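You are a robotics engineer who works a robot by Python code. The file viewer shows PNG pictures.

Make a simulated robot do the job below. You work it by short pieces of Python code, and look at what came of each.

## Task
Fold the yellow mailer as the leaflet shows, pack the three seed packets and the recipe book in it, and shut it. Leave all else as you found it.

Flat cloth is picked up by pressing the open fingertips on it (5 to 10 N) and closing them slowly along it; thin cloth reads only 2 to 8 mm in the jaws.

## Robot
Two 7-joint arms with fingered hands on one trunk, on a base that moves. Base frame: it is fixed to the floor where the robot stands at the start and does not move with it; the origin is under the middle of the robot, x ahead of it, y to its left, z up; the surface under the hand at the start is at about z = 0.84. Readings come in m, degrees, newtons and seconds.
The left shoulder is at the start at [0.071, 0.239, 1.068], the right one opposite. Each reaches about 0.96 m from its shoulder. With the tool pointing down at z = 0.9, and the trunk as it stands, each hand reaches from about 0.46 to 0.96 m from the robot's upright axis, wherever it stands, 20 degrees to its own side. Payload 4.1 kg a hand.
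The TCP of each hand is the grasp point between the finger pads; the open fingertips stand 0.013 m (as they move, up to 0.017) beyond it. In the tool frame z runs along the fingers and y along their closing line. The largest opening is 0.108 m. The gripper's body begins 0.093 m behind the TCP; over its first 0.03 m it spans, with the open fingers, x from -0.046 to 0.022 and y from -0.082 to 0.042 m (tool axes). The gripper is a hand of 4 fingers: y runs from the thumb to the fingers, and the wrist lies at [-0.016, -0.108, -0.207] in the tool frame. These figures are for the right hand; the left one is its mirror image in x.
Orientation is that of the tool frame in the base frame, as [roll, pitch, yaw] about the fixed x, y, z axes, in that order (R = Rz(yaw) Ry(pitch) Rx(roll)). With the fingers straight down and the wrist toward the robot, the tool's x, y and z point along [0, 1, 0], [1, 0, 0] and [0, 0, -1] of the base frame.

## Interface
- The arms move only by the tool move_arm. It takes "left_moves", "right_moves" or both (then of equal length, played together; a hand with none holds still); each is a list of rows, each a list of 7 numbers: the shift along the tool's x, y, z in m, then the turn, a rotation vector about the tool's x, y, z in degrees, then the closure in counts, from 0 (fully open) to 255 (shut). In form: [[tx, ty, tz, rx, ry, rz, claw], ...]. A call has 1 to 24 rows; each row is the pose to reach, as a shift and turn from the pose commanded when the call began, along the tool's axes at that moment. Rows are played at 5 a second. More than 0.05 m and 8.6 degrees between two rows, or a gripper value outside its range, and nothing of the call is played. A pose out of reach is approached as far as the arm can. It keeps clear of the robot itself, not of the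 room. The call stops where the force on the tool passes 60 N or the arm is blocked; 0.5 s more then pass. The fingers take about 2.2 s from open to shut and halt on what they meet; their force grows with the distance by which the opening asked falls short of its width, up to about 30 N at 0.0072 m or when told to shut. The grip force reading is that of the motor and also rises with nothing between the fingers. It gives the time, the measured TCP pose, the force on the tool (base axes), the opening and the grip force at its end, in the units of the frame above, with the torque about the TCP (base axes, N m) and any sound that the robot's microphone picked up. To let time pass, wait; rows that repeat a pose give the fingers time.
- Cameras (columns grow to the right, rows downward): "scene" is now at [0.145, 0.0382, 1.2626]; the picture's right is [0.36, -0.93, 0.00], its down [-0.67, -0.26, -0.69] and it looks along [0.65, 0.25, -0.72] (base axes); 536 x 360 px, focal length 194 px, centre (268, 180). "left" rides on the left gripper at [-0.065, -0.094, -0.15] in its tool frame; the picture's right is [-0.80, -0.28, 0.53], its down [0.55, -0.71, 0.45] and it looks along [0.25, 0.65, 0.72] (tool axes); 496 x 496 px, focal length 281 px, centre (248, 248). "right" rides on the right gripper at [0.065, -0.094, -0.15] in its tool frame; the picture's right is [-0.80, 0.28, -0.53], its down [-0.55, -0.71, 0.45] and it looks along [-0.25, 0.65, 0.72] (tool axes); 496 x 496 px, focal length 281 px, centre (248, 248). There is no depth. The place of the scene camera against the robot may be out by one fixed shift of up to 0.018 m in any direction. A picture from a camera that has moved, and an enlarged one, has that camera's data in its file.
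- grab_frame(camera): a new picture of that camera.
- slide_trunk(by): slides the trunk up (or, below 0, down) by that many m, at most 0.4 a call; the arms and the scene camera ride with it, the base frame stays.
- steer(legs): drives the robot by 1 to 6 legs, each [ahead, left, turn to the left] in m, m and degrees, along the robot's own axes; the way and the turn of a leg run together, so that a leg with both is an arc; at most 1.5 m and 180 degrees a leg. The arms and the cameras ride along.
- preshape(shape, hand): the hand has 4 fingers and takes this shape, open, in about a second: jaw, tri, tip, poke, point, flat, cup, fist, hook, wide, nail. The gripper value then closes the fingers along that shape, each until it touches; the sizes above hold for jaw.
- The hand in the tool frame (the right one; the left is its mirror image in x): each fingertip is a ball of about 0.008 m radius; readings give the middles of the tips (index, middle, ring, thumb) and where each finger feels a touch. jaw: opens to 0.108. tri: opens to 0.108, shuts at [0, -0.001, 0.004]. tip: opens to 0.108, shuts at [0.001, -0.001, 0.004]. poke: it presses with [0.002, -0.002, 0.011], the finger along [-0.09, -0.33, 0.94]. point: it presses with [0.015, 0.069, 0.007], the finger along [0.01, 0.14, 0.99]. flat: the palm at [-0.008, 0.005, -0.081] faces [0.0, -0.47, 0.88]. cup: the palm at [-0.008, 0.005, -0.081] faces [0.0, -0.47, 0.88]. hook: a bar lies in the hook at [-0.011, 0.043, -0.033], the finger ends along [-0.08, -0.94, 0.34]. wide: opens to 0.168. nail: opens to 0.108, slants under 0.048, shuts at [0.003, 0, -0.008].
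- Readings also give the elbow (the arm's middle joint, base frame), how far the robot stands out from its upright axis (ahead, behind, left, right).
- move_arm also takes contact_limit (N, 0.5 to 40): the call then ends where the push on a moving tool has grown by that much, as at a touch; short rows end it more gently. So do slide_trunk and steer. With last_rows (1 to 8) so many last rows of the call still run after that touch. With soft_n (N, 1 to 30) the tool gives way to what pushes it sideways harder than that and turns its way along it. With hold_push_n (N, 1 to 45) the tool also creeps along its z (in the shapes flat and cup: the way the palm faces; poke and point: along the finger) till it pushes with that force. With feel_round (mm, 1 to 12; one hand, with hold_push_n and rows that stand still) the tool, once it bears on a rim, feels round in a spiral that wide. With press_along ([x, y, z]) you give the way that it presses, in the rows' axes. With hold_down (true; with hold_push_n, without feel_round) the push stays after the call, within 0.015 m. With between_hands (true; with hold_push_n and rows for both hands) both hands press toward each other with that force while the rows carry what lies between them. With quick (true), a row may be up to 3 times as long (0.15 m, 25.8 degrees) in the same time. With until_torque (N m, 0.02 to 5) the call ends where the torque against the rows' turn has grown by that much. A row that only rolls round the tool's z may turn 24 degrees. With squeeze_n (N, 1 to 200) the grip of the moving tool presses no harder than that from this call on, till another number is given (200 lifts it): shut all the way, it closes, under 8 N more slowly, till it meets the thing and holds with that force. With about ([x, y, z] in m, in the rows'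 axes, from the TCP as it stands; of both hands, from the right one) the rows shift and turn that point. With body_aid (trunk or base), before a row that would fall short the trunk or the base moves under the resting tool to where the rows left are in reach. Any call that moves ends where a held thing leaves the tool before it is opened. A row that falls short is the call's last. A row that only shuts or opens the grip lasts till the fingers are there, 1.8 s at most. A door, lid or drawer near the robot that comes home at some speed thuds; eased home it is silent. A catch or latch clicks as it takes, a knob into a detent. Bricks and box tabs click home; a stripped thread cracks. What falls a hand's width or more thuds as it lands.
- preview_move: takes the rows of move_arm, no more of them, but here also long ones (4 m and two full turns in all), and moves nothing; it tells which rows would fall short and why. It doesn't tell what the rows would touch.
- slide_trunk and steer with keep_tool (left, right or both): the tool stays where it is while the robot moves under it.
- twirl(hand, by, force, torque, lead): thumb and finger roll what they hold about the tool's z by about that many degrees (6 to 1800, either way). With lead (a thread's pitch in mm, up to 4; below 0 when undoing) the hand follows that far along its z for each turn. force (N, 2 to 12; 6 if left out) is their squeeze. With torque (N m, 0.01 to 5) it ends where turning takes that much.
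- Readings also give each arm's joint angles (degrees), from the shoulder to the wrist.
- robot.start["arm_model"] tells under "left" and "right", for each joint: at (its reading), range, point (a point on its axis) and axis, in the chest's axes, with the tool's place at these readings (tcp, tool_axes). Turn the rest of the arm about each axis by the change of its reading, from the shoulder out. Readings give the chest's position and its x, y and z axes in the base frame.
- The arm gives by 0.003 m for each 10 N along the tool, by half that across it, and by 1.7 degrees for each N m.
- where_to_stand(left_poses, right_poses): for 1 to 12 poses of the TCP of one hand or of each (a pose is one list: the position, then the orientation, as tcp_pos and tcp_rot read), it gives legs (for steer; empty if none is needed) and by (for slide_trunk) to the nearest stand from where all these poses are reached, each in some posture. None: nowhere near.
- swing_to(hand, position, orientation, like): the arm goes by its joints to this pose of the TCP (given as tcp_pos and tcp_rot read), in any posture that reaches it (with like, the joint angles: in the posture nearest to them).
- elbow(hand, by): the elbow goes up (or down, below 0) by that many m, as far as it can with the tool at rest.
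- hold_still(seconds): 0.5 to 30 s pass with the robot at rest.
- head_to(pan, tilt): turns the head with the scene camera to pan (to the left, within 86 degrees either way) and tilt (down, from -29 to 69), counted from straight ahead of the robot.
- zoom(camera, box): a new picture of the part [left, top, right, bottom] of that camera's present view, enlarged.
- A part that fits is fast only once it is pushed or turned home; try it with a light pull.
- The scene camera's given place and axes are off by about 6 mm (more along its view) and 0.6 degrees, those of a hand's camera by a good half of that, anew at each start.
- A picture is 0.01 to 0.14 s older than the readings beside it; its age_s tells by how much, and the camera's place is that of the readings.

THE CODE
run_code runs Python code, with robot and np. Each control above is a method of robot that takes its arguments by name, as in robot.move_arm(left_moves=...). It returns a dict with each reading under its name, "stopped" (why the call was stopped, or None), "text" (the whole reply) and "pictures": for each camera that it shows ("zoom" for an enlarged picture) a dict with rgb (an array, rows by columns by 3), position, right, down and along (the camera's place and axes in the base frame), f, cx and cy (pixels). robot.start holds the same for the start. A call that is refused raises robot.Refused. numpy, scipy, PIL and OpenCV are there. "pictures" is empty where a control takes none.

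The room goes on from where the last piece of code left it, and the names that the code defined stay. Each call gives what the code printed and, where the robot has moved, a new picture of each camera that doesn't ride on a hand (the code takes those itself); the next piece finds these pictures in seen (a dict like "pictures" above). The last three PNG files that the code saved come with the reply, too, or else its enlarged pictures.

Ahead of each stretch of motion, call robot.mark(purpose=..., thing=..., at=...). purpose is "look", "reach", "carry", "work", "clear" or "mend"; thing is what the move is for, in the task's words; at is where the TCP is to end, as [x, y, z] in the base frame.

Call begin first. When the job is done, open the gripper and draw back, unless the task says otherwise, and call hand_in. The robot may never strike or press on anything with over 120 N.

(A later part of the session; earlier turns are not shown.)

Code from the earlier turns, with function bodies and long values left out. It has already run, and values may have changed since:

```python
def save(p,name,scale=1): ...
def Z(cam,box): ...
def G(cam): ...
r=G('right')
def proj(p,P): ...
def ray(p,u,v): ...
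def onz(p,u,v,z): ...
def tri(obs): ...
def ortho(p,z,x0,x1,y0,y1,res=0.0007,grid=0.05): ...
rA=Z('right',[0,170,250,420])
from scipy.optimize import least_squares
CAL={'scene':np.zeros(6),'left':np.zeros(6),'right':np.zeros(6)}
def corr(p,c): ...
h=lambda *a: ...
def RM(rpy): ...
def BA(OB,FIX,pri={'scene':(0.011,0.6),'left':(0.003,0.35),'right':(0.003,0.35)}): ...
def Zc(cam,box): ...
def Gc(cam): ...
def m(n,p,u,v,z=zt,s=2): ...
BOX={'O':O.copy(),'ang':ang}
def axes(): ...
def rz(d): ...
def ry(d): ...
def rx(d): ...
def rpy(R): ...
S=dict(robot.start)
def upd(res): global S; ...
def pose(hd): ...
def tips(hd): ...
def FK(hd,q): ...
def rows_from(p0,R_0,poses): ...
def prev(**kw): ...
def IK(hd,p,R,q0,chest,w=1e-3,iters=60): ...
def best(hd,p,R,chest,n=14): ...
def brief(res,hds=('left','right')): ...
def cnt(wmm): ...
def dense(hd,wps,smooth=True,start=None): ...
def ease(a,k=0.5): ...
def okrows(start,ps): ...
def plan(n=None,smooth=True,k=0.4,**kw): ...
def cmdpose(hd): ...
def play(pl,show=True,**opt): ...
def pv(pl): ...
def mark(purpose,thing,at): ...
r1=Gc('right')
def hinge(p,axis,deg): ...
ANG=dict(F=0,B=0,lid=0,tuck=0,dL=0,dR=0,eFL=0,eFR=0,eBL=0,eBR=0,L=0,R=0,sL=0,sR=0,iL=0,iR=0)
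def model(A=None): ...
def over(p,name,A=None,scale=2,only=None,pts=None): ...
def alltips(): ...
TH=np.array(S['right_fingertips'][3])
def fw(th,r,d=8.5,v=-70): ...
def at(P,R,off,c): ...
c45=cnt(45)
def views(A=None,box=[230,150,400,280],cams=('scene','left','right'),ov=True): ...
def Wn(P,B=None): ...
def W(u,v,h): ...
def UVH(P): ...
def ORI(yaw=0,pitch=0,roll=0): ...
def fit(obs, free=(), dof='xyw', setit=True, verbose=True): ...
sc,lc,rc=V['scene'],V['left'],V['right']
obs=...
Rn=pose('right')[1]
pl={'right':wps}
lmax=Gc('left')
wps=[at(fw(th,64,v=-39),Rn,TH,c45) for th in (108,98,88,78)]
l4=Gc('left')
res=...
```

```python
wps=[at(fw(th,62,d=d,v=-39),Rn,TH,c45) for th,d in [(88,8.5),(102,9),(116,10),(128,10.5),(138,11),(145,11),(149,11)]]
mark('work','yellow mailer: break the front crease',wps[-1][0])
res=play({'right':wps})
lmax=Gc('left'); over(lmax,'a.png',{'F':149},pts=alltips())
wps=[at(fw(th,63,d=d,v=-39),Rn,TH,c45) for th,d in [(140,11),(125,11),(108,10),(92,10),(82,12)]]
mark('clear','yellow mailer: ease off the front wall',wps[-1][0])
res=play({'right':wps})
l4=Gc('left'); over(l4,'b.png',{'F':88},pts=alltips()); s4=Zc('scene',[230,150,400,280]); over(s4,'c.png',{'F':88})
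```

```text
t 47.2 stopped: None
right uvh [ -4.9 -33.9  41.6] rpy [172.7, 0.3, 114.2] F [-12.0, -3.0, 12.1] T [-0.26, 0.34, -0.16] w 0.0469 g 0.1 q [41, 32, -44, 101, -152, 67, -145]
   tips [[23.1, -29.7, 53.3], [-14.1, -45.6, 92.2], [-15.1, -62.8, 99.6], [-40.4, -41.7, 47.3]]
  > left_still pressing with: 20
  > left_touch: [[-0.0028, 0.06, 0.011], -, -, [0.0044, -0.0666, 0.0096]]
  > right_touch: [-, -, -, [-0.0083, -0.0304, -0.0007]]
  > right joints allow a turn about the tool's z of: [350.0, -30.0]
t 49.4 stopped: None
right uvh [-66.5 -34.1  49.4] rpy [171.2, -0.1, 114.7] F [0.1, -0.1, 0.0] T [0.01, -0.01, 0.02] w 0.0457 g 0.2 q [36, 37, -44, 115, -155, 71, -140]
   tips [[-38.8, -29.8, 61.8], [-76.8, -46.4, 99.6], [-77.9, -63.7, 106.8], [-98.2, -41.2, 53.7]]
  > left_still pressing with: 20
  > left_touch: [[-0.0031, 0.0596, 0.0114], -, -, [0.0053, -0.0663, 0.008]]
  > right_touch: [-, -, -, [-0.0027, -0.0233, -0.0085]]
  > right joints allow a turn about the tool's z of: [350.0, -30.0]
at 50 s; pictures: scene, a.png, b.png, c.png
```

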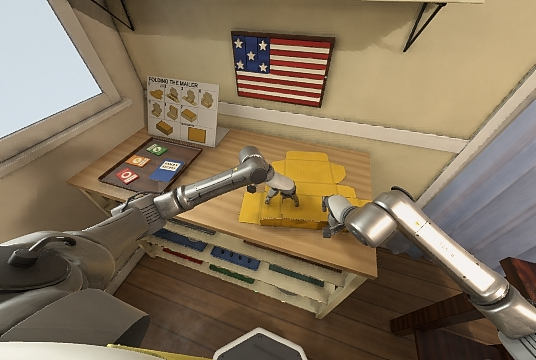

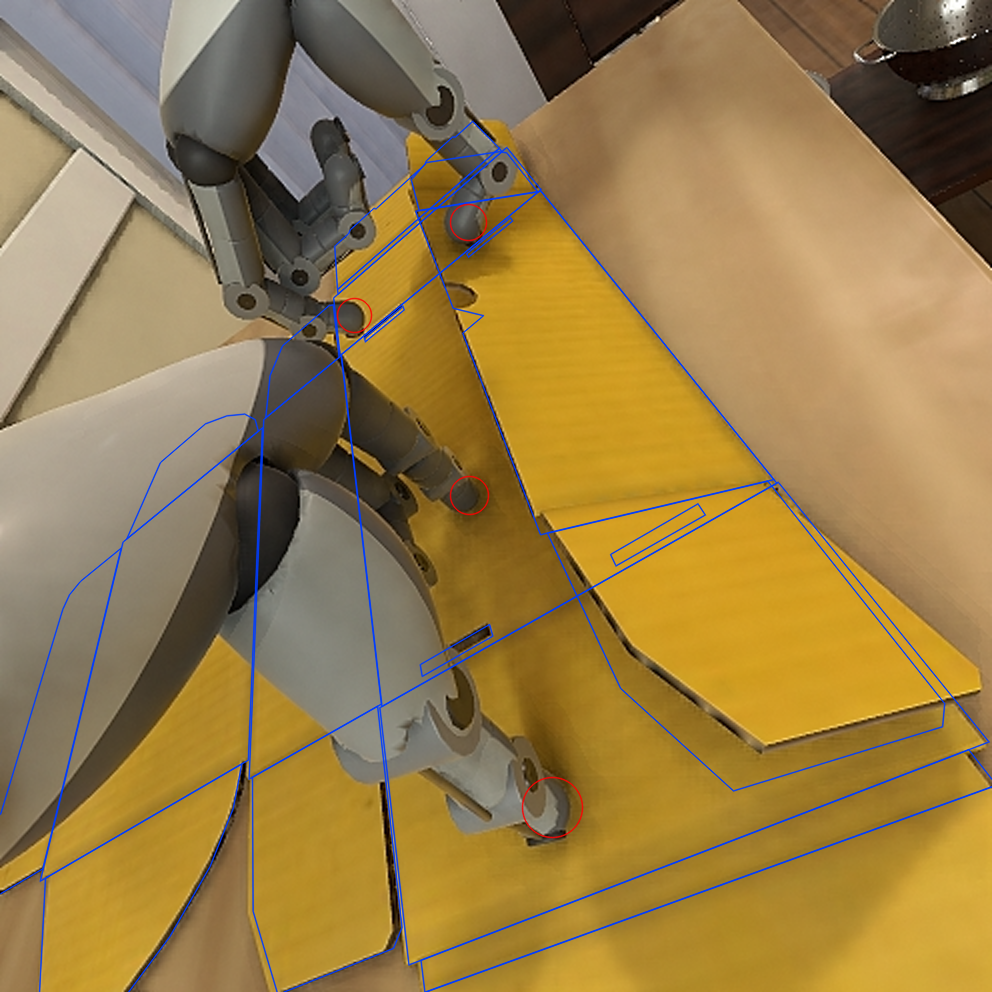

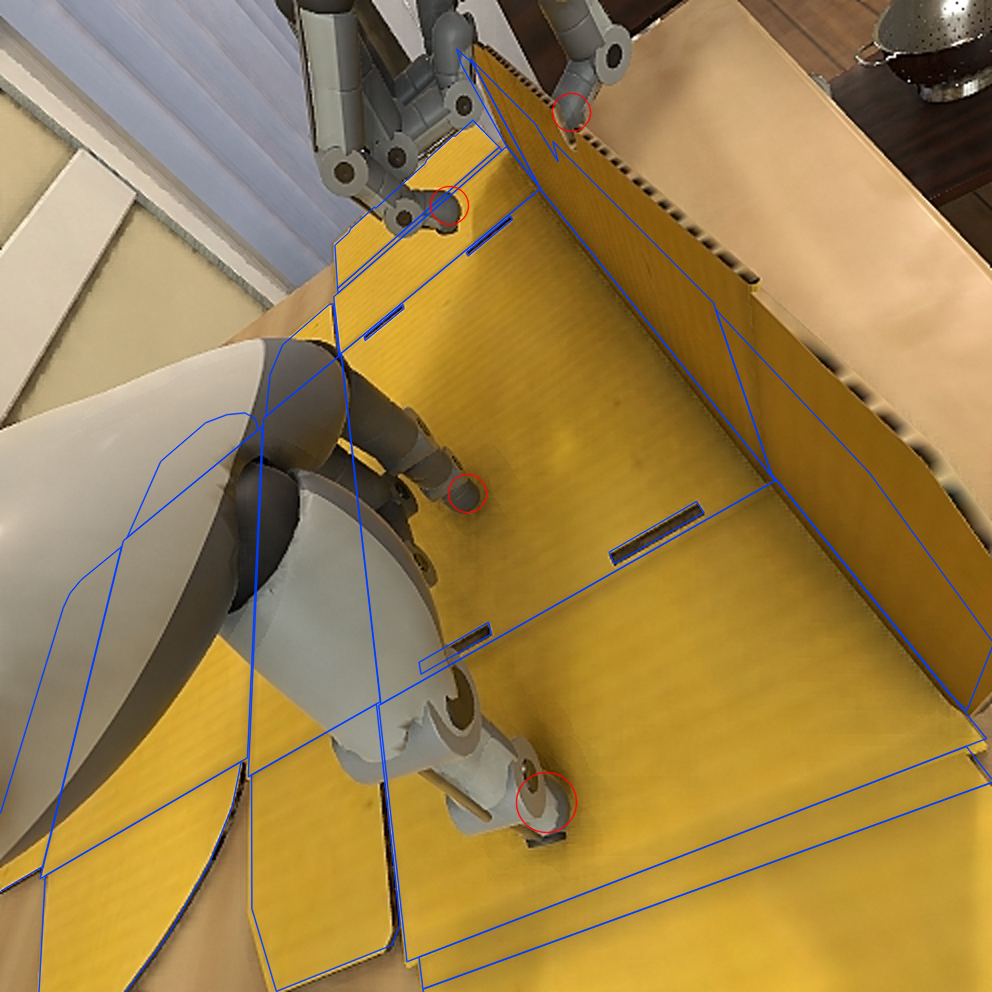

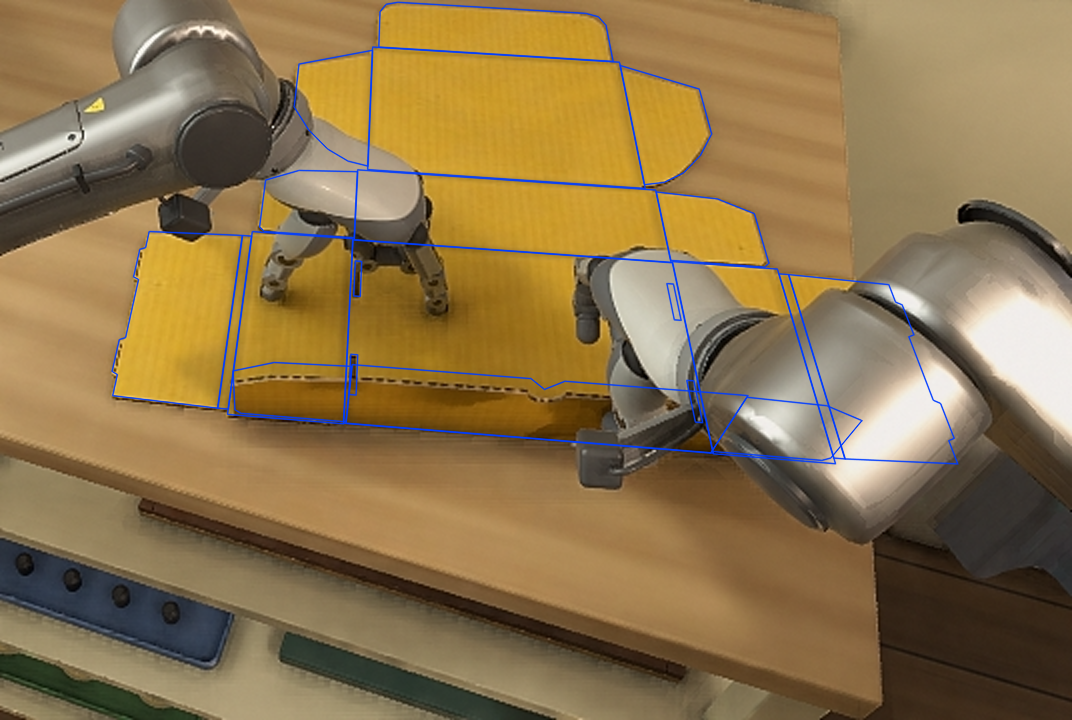

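```python
ANG['F']=135
fit([(lmax,541,516,'F',5),(lmax,762,748,'eFL',3),(lmax,627,649,'eFL',4),(lmax,980,690,'eFL',2),(lmax,978,668,'eFL',1),(lmax,443,283,'F',2),(lmax,452,309,'F',4)],free=('F','eFL'),dof='',setit=False)
ANG['F']=80
fit([(l4,757,284,'F',5),(s4,236,383,'eFL',3),(s4,350,380,'F',5),(s4,529,390,'F',4),(s4,556,393,'F',2)],free=('F','eFL'),dof='')
res=upd(robot.hold_still(seconds=1.0)); print(res['right_mean force'],res.get('right_touch'))
save(Zc('left',[330,180,496,400]),'a.png',2)
save(Zc('left',[220,0,330,110]),'b.png',2)
```

```text
O [0.61   0.0096 0.8415] rpy [ 0.      0.     15.4462] {'F': np.float64(142.3), 'eFL': np.float64(-10.7)} res [ 2.  8.  8.  5.  5. 11. 11.]
O [0.61   0.0096 0.8415] rpy [ 0.      0.     15.4462] {'F': np.float64(81.0), 'eFL': np.float64(-1.1)} res [ 6.  4.  3.  4. 10.]
[-1.12, -0.69, 0.02] [None, None, None, [-0.0034, -0.0224, -0.0093]]
at 54 s; pictures: scene, a.png, b.png
```

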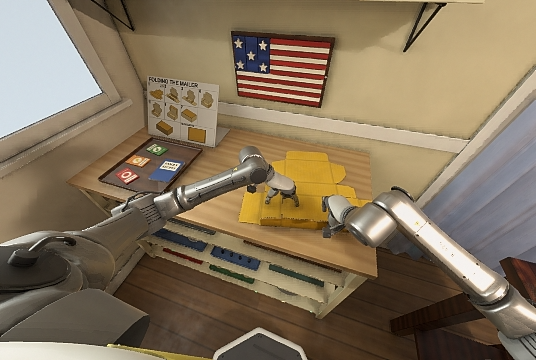

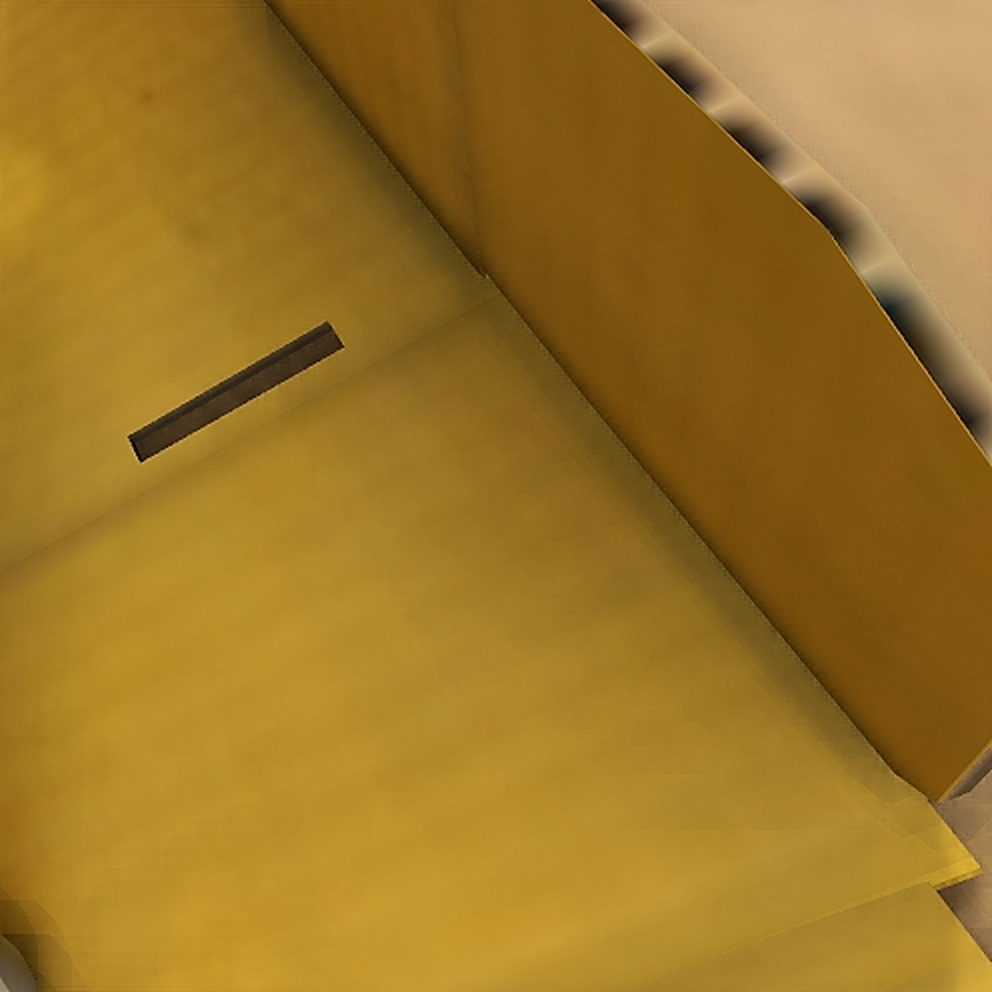

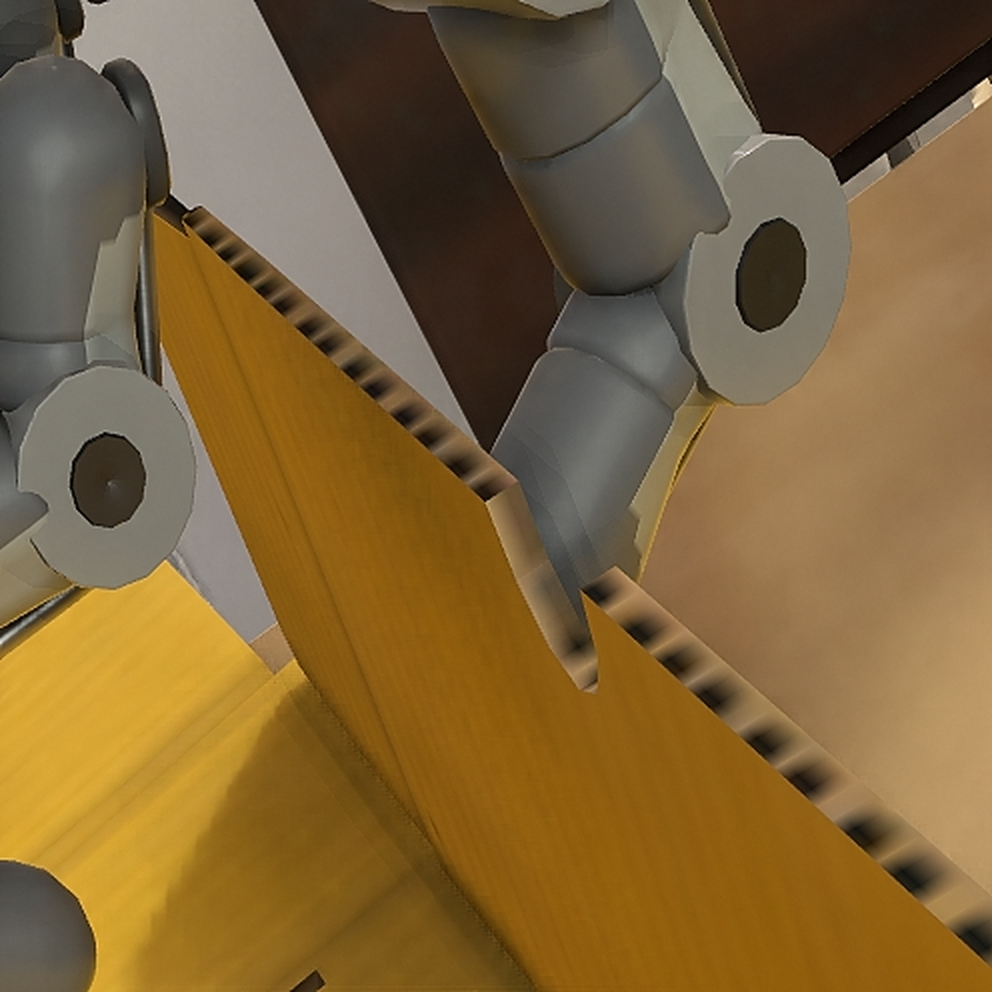

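```python
Rn=pose('right')[1]
wps=[at(fw(th,r,d=d,v=-41),Rn,TH,c45) for th,r,d in [(73,60,9),(65,63,9),(58,68,10),(54,74,12)]]
mark('clear','yellow mailer: let go of the front wall',wps[-1][0])
res=play({'right':wps})
l4=Gc('left'); over(l4,'a.png',{'F':65},pts=alltips()); s4=Zc('scene',[230,150,400,280]); over(s4,'b.png',{'F':65})
```

```text
t 55.2 stopped: None
right uvh [-101.6  -35.8   47. ] rpy [171.2, -0.2, 114.7] F [-0.7, -0.4, 0.4] T [0.03, 0.03, 0.0] w 0.0458 g 0.0 q [33, 39, -44, 121, -156, 73, -138]
   tips [[-73.9, -31.5, 59.4], [-111.9, -48.2, 97.2], [-113.0, -65.5, 104.3], [-132.8, -41.4, 51.1]]
  > left_still pressing with: 20
  > left_touch: [[-0.0028, 0.06, 0.0111], -, -, [0.0055, -0.0663, 0.0091]]
  > right joints allow a turn about the tool's z of: [10.0, -40.0]
at 56 s; pictures: scene, a.png, b.png
```

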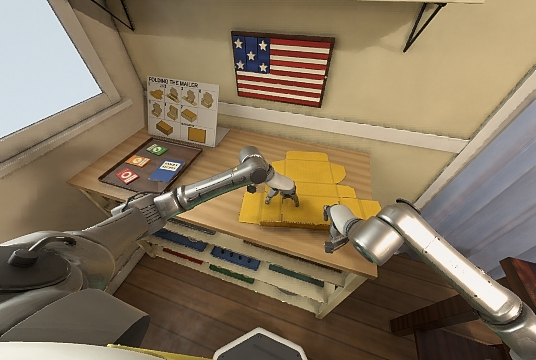

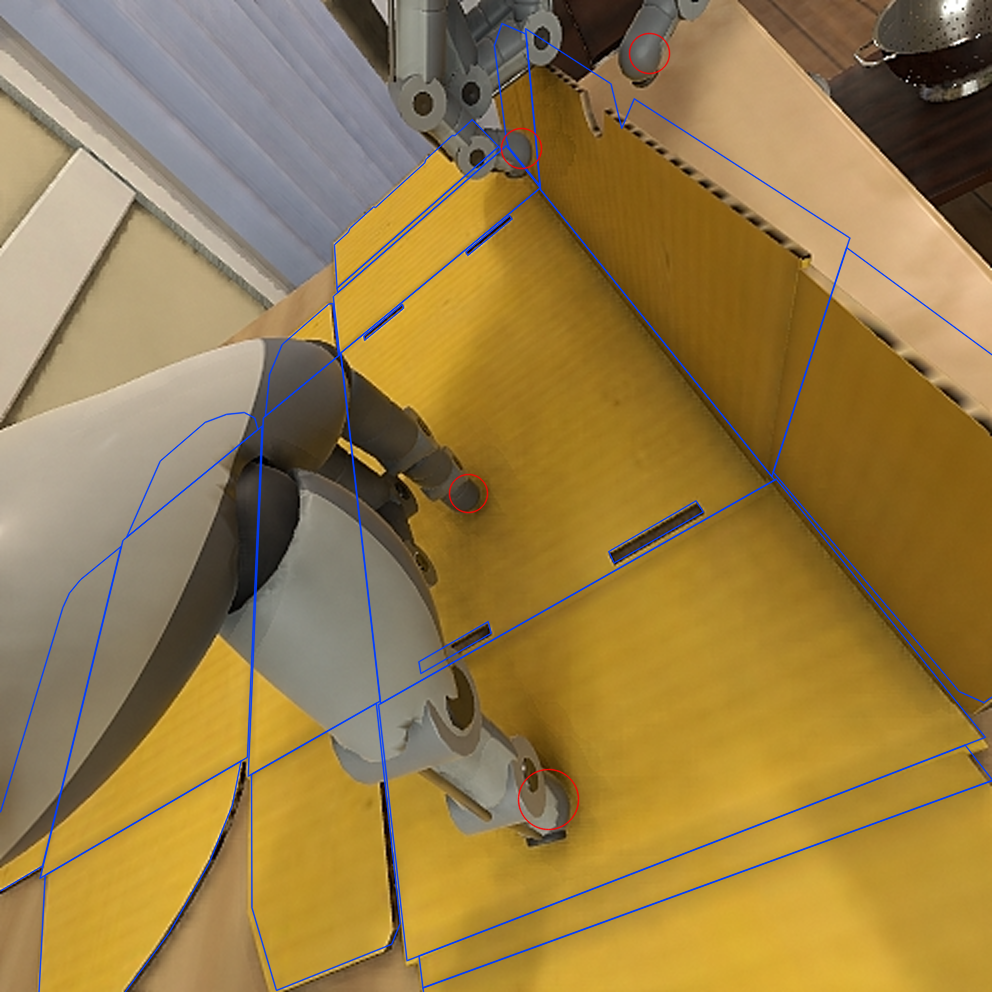

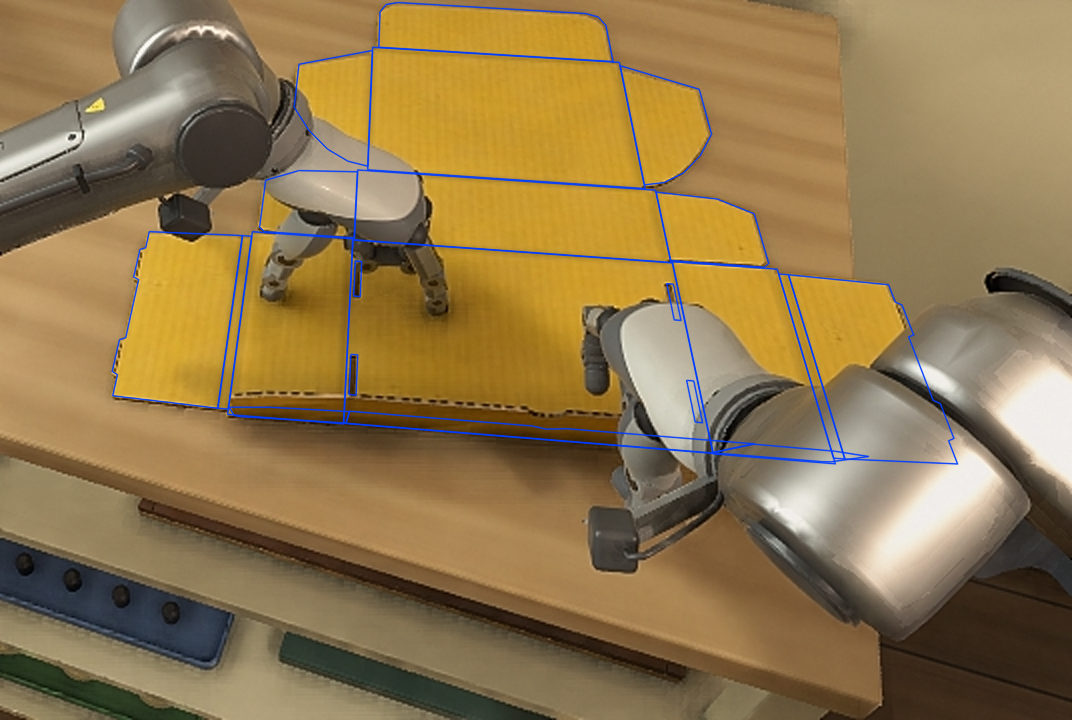

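```python
ANG['F']=73
fit([(l4,806,261,'F',5),(s4,234,396,'eFL',3),(s4,348,396,'F',5)],free=('F',),dof='')
def chest(): return np.array(S['chest position'])
def track(hd,q0,poses):
    q=np.array(q0,float); out=[]
    for p,R,c in poses:
        q,e,el,mg=IK(hd,p,R,q,chest()); out.append((q.copy(),e,el,mg))
    return out
IX=np.array([0.0015,0.0614,0.003]); THo=np.array([-0.0072,-0.061,0.002])
qn=[32,38,-39,106,64,-67,-22]
cands={'press45':at(W(-137,-70,22),ORI(45,-3),IX,0),'press70':at(W(-137,-50,22),ORI(70,-3),IX,0),'hold':at(W(-30,-85,7),ORI(90,2,-30),IX,0)}
for n,(p,R,c) in cands.items():
    q,e,el,mg=IK('right',p,R,qn,chest()); print(n,np.round(q),round(e,4),np.round(el,2),round(mg))
pA=pose('right')[0]+[-0.01,-0.03,0.10]; RA=pose('right')[1]
qA,e,el,mg=IK('right',pA,RA,S['right_joint angles'],chest()); print(np.round(qA),e)
for nm,(pB,RB) in {'B1':(W(-130,-120,130),ORI(45,0)),'B2':(W(-110,-150,150),ORI(65,0))}.items():
  for seed in (qn,[32,38,-39,106,-116,67,158]):
    qB,e,el,mg=IK('right',pB,RB,seed,chest()); print(nm,np.round(qB),e)
    for a in np.linspace(0,1,9):
        x,Rc,P=FK('right',qA+(qB-qA)*a); print('   ',np.round(x+chest(),3),'z',np.round(Rc[:,2],2))
```

```text
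O [0.61   0.0096 0.8415] rpy [ 0.      0.     15.4462] {'F': np.float64(72.5)} res [7. 4. 3.]
press45 [ 18.  44. -40. 131.  47. -73.   2.] 0.0001 [ 0.21 -0.49  1.  ] 13
press70 [ 27.  45. -41. 123.  68. -73. -24.] 0.0001 [ 0.26 -0.48  1.03] 21
hold [ 31.  44. -42. 105.  75. -53. -72.] 0.0 [ 0.28 -0.47  1.04] 39
[  39.   44.  -36.  129. -144.   82. -137.] 2.5099962931055468e-05
B1 [ 29.  46. -33. 132.  59. -78.   6.] 5.625721299467291e-05
    [ 0.512 -0.082  0.988] z [ 0.14  0.07 -0.99]
    [0.417 0.013 1.053] z [-0.26  0.6  -0.76]
    [0.36  0.048 1.181] z [-0.52  0.84 -0.13]
    [0.384 0.02  1.313] z [-0.36  0.74  0.57]
    [ 0.481 -0.041  1.377] z [0.2  0.43 0.88]
    [ 0.594 -0.099  1.336] z [0.79 0.15 0.59]
    [ 0.654 -0.13   1.213] z [ 0.99  0.02 -0.1 ]
    [ 0.623 -0.137  1.071] z [ 0.66  0.02 -0.75]
    [ 0.517 -0.141  0.971] z [ 0.  0. -1.]
B1 [  34.   49.  -29.  111. -109.   73.  167.] 4.007332380861546e-05
    [ 0.512 -0.082  0.988] z [ 0.14  0.07 -0.99]
    [ 0.513 -0.062  0.996] z [ 0.    0.47 -0.88]
    [ 0.53  -0.056  1.01 ] z [ 0.11  0.77 -0.63]
    [ 0.554 -0.067  1.019] z [ 0.39  0.84 -0.38]
    [ 0.573 -0.094  1.016] z [ 0.71  0.65 -0.28]
    [ 0.578 -0.124  1.001] z [ 0.87  0.31 -0.39]
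    [ 0.564 -0.146  0.982] z [ 0.77 -0.01 -0.64]
    [ 0.539 -0.152  0.969] z [ 0.43 -0.14 -0.89]
    [ 0.517 -0.141  0.972] z [ 0. -0. -1.]
B2 [ 37.  49. -30. 121.  81. -79. -20.] 6.327007937213531e-05
    [ 0.512 -0.082  0.988] z [ 0.14  0.07 -0.99]
    [0.421 0.01  1.058] z [-0.27  0.58 -0.77]
    [0.374 0.041 1.196] z [-0.54  0.83 -0.15]
    [0.415 0.008 1.335] z [-0.37  0.75  0.55]
    [ 0.531 -0.061  1.397] z [0.19 0.44 0.88]
    [ 0.655 -0.126  1.346] z [0.79 0.14 0.6 ]
    [ 0.712 -0.16   1.212] z [ 1.    0.   -0.09]
    [ 0.667 -0.165  1.071] z [ 0.66  0.   -0.75]
    [ 0.544 -0.164  0.992] z [ 0. -0. -1.]
B2 [ 40.  50. -32.  98. -92.  76. 138.] 0.00010046867041253552
    [ 0.512 -0.082  0.988] z [ 0.14  0.07 -0.99]
    [ 0.513 -0.066  0.992] z [-0.03  0.43 -0.9 ]
    [ 0.529 -0.061  1.001] z [ 0.02  0.73 -0.68]
    [ 0.554 -0.07   1.009] z [ 0.26  0.84 -0.47]
    [ 0.577 -0.094  1.008] z [ 0.56  0.74 -0.38]
    [ 0.587 -0.124  0.998] z [ 0.75  0.46 -0.47]
    [ 0.582 -0.15   0.987] z [ 0.72  0.16 -0.68]
    [ 0.563 -0.165  0.982] z [ 0.43 -0.03 -0.9 ]
    [ 0.544 -0.164  0.992] z [ 0.  0. -1.]
at 56 s; pictures: none, as the robot has not moved
```

```python
pA=pose('right')[0]+[-0.004,-0.008,0.072]
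mark('reach','yellow mailer: front wall, from the right',W(-88,-36,110))
res=play(plan(right=[(pA,pose('right')[1],c45)],n=3),show=False)
RP=ORI(90,0); pB=W(-85,-45,115)
qB,e,el,mg=IK('right',pB,RP,[40,50,-32,98,-92,76,138],chest()); print(np.round(qB),e)
qA=np.array(S['right_joint angles'])
for a in np.linspace(0,1,9):
    x,Rc,P=FK('right',qA+(qB-qA)*a); x=x+chest(); print('   ',np.round(UVH(x)),'cam',np.round(UVH(x+Rc@[0.065,-0.094,-0.15])))
```

```text
[ 48.  36. -42.  87. -90.  82. 120.] 5.543745613221549e-05
    [-110.  -44.  122.] cam [-235.    1.  256.]
    [-105.  -20.  120.] cam [-184.    3.  290.]
    [-89.  -7. 126.] cam [-127.  -25.  309.]
    [-68.  -7. 130.] cam [-83. -74. 305.]
    [-50. -19. 127.] cam [ -64. -126.  282.]
    [-42. -36. 118.] cam [ -76. -165.  252.]
    [-49. -50. 108.] cam [-107. -178.  233.]
    [-66. -53. 105.] cam [-138. -167.  237.]
    [-85. -45. 115.] cam [-150. -139.  265.]
at 57 s; pictures: scene
```

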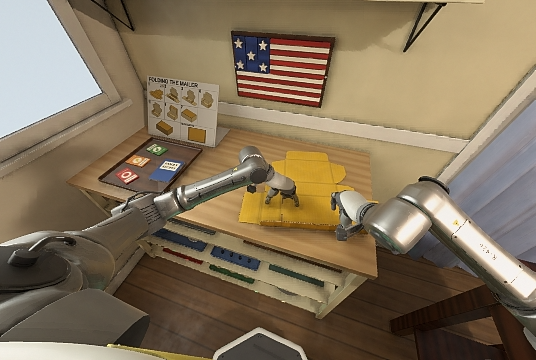

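```python
pB=W(-86,-48,120)
mark('reach','yellow mailer: front wall, from the right',pB)
res=upd(robot.swing_to(hand='right',position=list(map(float,pB)),orientation=list(map(float,rpy(RP))),like=[48,36,-42,87,-90,82,120])); brief(res)
V=views(box=[230,130,400,260])
```

```text
t 62.0 stopped: None
left uvh [ 13.  112.8  12. ] rpy [178.9, -0.4, 17.6] F [2.2, 1.1, 19.8] T [-0.44, -0.14, 0.25] w 0.097 g 0.0 q [32, 38, -39, 106, 64, -67, -22]
   tips [[15.3, 58.7, 7.0], [21.9, 118.3, 62.8], [39.2, 124.0, 72.0], [17.1, 173.1, 9.5]]
right uvh [-86.5 -48.5 120.3] rpy [-179.9, 0.1, -164.5] F [0.3, 1.2, 0.3] T [-0.03, 0.02, 0.03] w 0.0459 g 0.1 q [48, 37, -42, 88, -90, 82, 121]
   tips [[-86.3, -18.9, 128.2], [-76.2, -52.7, 171.8], [-59.3, -55.4, 179.6], [-86.0, -79.2, 129.3]]
  > left_still pressing with: 20
  > left_touch: [[-0.003, 0.0602, 0.01], -, -, [0.0056, -0.0657, 0.0091]]
at 63 s; pictures: scene, a.png, b.png, c.png
```

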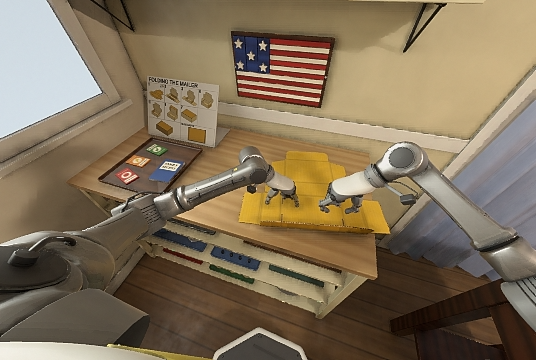

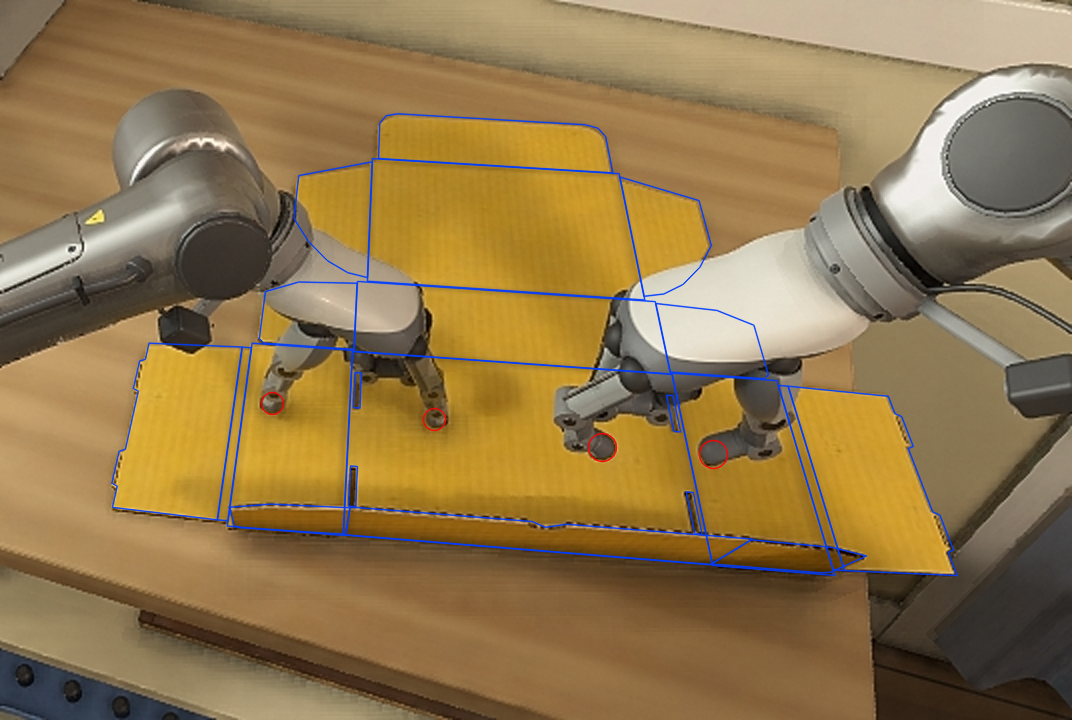

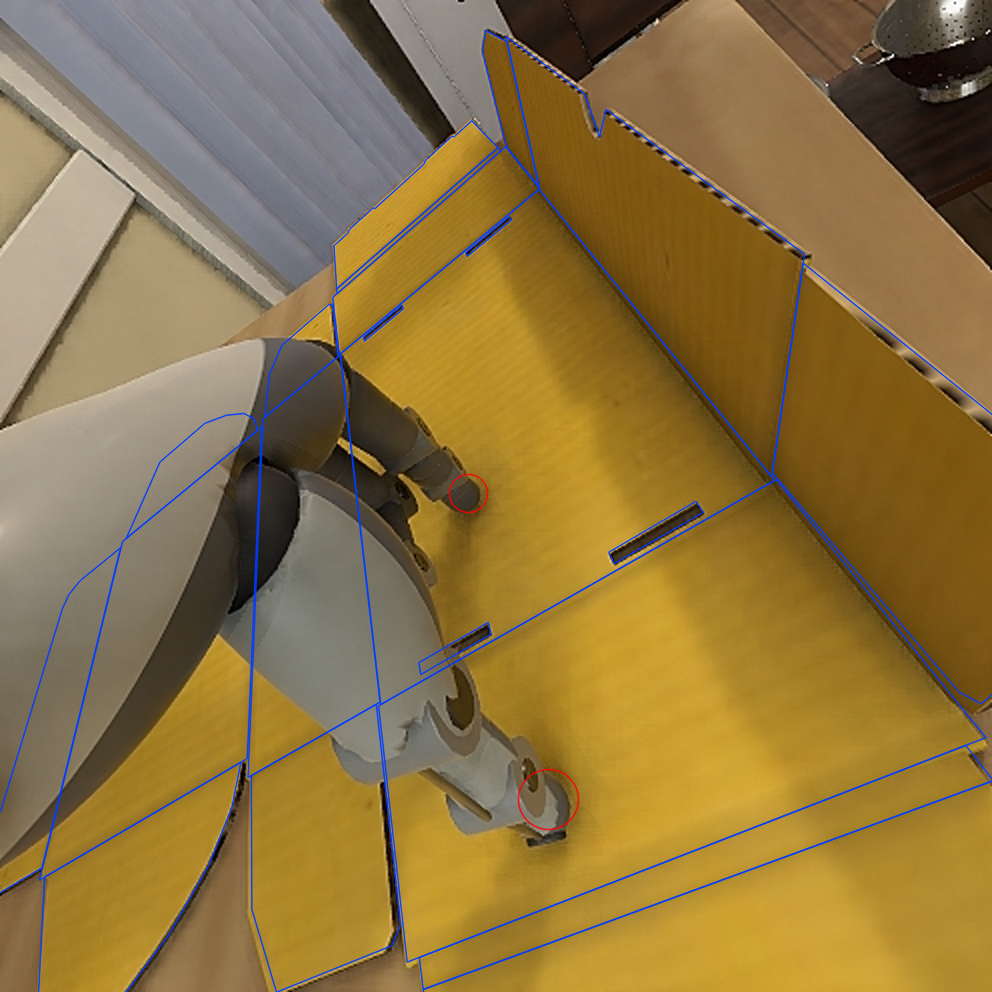

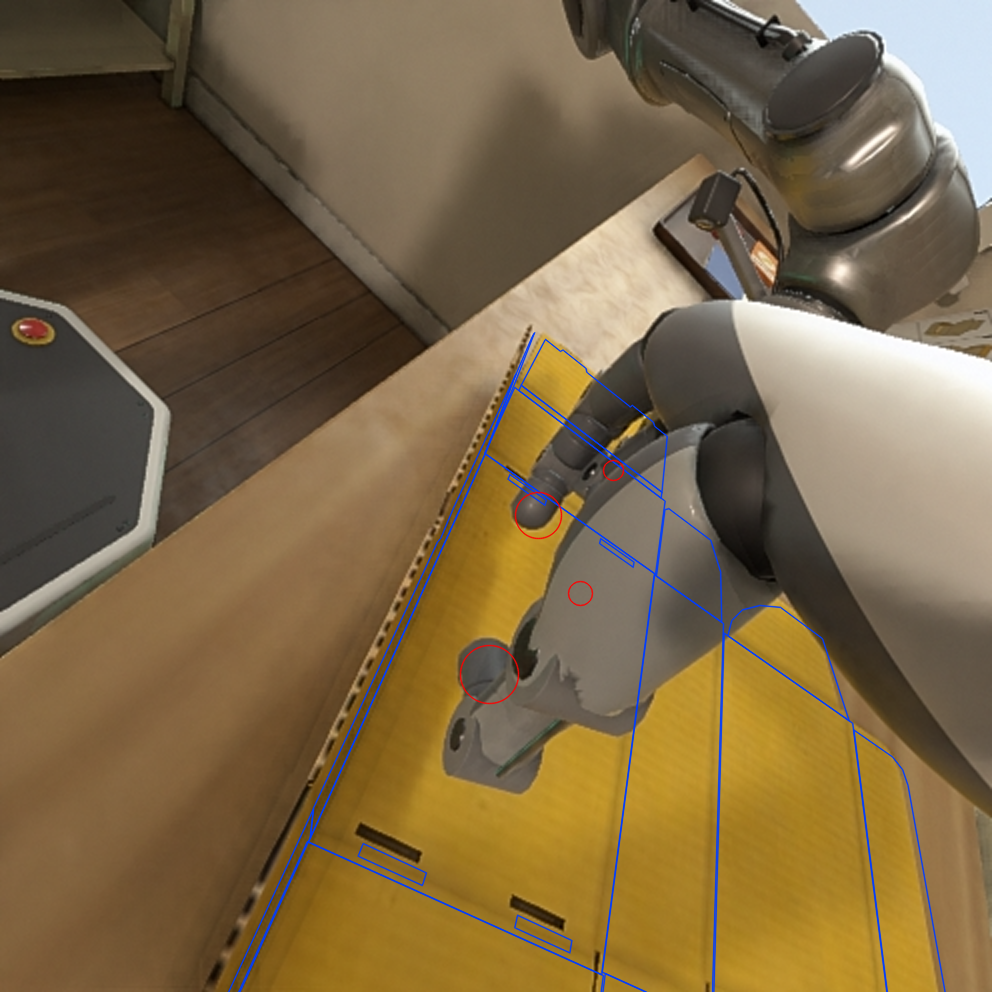

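```python
B0={'O':np.array([0.572,0.0133,0.8415]),'R':rz(2.30)}
M0=model({k:0 for k in ANG}); M1=model()
rc=V['right']; rS=corr(r,CAL['right']); rAc=corr(rA,CAL['right'])
ob=[(rc,362,823,Wn(M1['slotR0'][0])),(rc,422,851,Wn(M1['slotR0'][1])),(rc,418,862,Wn(M1['slotR0'][2])),(rc,356,834,Wn(M1['slotR0'][3])),
(rc,514,895,Wn(M1['slotR1'][0])),(rc,565,920,Wn(M1['slotR1'][1])),(rc,561,931,Wn(M1['slotR1'][2])),(rc,509,905,Wn(M1['slotR1'][3])),(rc,531,326,Wn(M1['eFL'][3])),(rc,312,781,Wn(M1['F'][1])),
(rc,531,507,tips('right')[0]),(rc,484,664,tips('right')[3]),
(r1,249,239,Wn(M0['iL'][1],B0)),(r1,214,262,Wn(M0['eFL'][3],B0)),(r1,612,772,Wn(M0['F'][1],B0)),(r1,679,711,Wn(M0['base'][0],B0)),(r1,387,376,Wn(M0['slotL0'][3],B0)),(r1,486,412,Wn(M0['slotL1'][1],B0)),
(rAc,76,355,Wn(M0['iL'][10],B0)),(rAc,366,473,Wn(M0['L'][2],B0)),(rAc,483,344,Wn(M0['eBL'][3],B0)),(rAc,646,201,Wn(M0['dL'][4],B0)),(rAc,707,110,Wn(M0['dL'][5],B0)),(rAc,861,151,Wn(M0['lid'][2],B0)),(rAc,575,660,Wn(M0['slotL1'][2],B0)),(rS,740,868,Wn(M0['iR'][10],B0)),(rS,668,746,Wn(M0['eBR'][3],B0))]
def f_(c): return np.concatenate([(proj(corr(p,c),X)*2-(u,v))*281/p['f'] for p,u,v,X in ob]+[(CAL['right']+c)[:3]/0.003,(CAL['right']+c)[3:]/0.006])
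s=least_squares(f_,np.zeros(6),loss='soft_l1',f_scale=3)
print(np.round(np.hypot(*f_(np.zeros(6))[:-6].reshape(-1,2).T))); print(np.round(np.hypot(*s.fun[:-6].reshape(-1,2).T)))
CAL['right']=CAL['right']+s.x; print(CAL['right'][:3],np.degrees(CAL['right'][3:]))
def fwi(th,r,d=7.5,v=0):
    t=np.radians(th); return W(-78-r*np.cos(t)+d*np.sin(t),v,r*np.sin(t)+d*np.cos(t))
MID=(IX+THo)/2
wps=[at(W(-80,-40,95),RP,MID,70),at(W(-80,-36,68),RP,MID,10),at(fwi(74,58,v=-36),RP,MID,0)]+[at(fwi(th,58,v=-36),RP,MID,0) for th in (62,50,38,27)]
pl=plan(n=10,right=wps); pv(pl)
```

```text
[21. 22. 24. 22. 21. 22. 24. 23.  8. 27. 11. 12.  4.  6. 21.  9.  7. 10.  1.  0.  0.  3.  3.  2.  1.  2.  2.]
[ 4.  5.  6.  5.  2.  2.  4.  4.  3.  7.  1.  7.  2.  4.  4. 10.  2.  4.  7.  8.  6.  8.  7.  7. 11. 15.  8.]
[ 0.0013  0.006  -0.0026] [-0.4524 -0.2892  0.1165]
rows 10
every row is in reach
right fingertips at the last pose, as now bent (base frame): [[0.487, -0.03, 0.885], [0.506, -0.06, 0.928], [0.523, -0.059, 0.936], [0.505, -0.089, 0.886]]
at 65 s; pictures: scene
```

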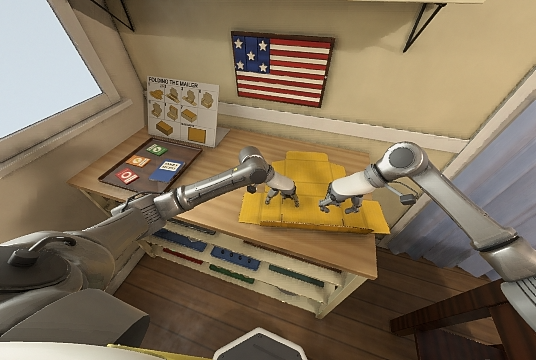

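```python
p1=plan(n=6,k=0.0,right=[at(W(-80,-38,85),RP,MID,0),at(fwi(78,58,v=-36),RP,MID,0)])['right']
p1=[(p,R,0) for p,R,c in p1]
p2=[at(fwi(th,58,v=-36),RP,MID,0) for th in (68,57,46,36,28)]
mark('work','yellow mailer: press the front wall to rock the blank up',p2[-1][0])
res=play({'right':p1+p2})
V=views({'F':28},box=[230,130,400,260])
```

```text
t 68.2 stopped: None
right uvh [-127.4  -36.4   36.3] rpy [180.0, 0.1, -164.7] F [1.6, 0.4, 0.9] T [0.11, 0.01, -0.08] w 0.1049 g 0.1 q [40, 37, -45, 91, -94, 75, 118]
   tips [[-127.3, 28.0, 34.3], [-117.1, -40.7, 87.8], [-100.2, -43.4, 95.5], [-120.0, -97.5, 34.4]]
  > left_still pressing with: 20
  > left_touch: [[-0.0041, 0.0599, 0.0108], -, -, [0.0054, -0.0661, 0.0092]]
  > right_touch: [[0.0038, 0.0638, 0.0065], -, -, -]
  > right joints allow a turn about the tool's z of: [70.0, -360.0]
at 69 s; pictures: scene, a.png, b.png, c.png
```

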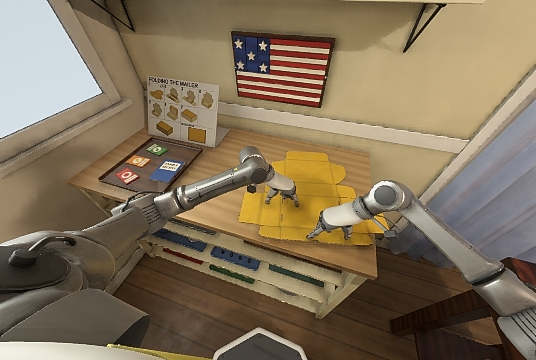

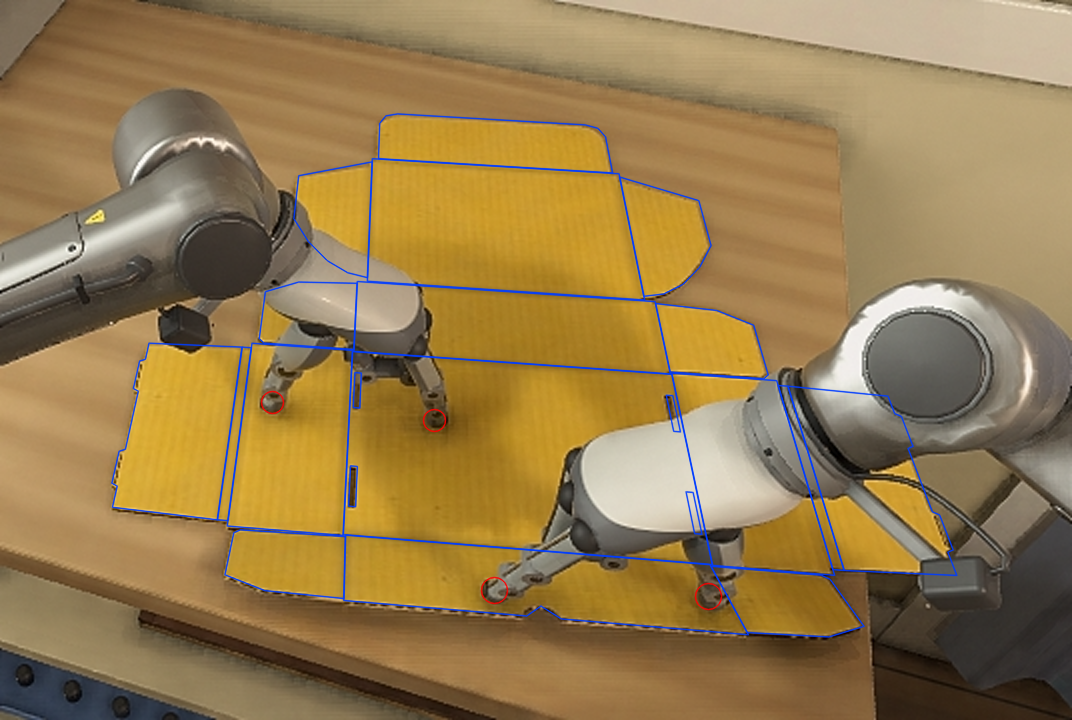

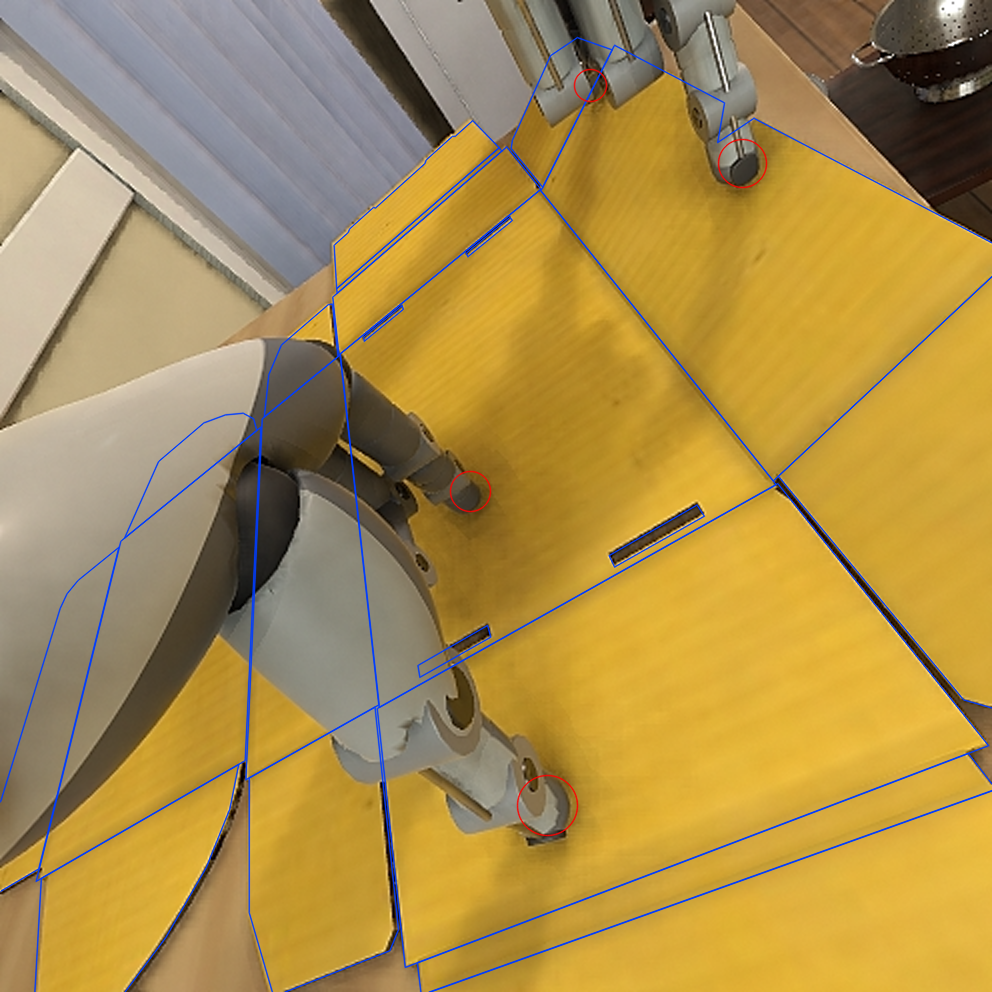

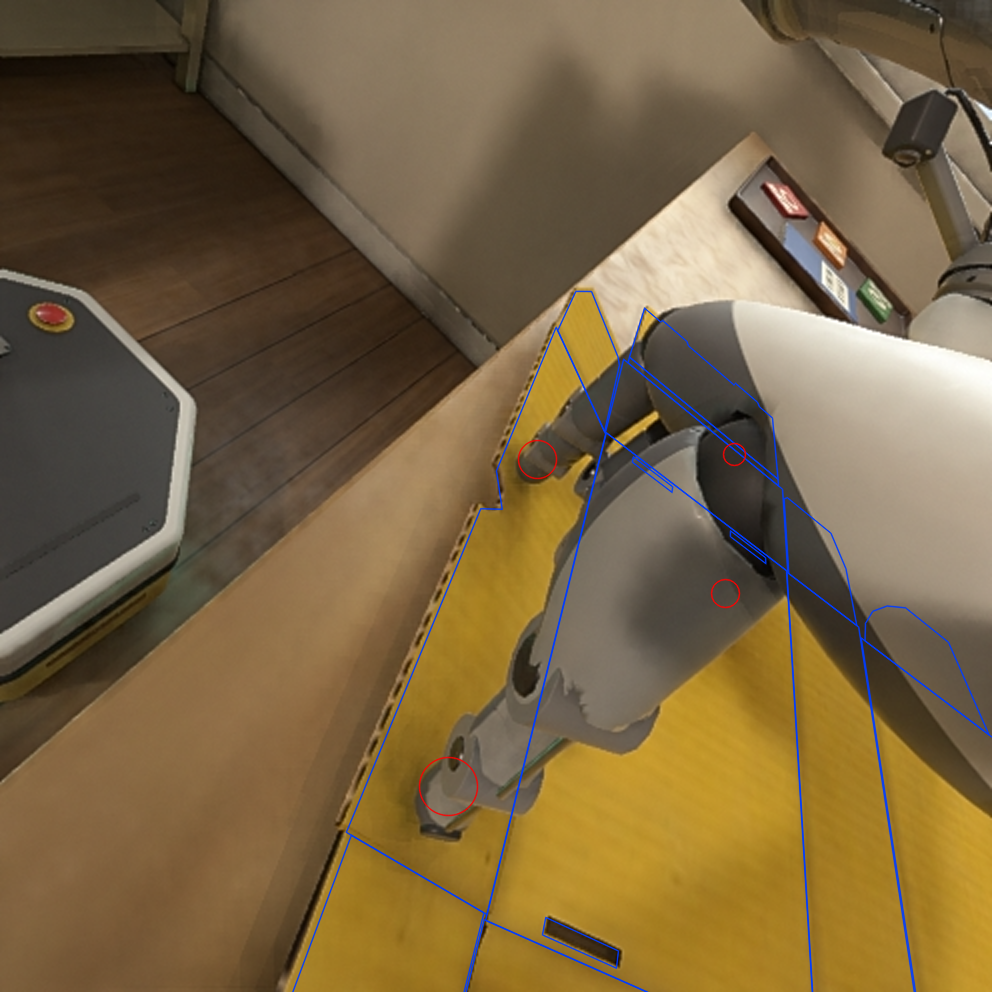

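```python
res=upd(robot.hold_still(seconds=1.5)); print(res['right_mean force'],res['right_torque'],res.get('right_touch'),res['left_mean force'])
```

```text
[1.11, 0.43, 1.28] [0.06, 0.03, -0.06] [[0.0042, 0.0581, 0.0129], None, None, None] [1.12, 1.92, 20.13]
at 73 s; pictures: scene
```

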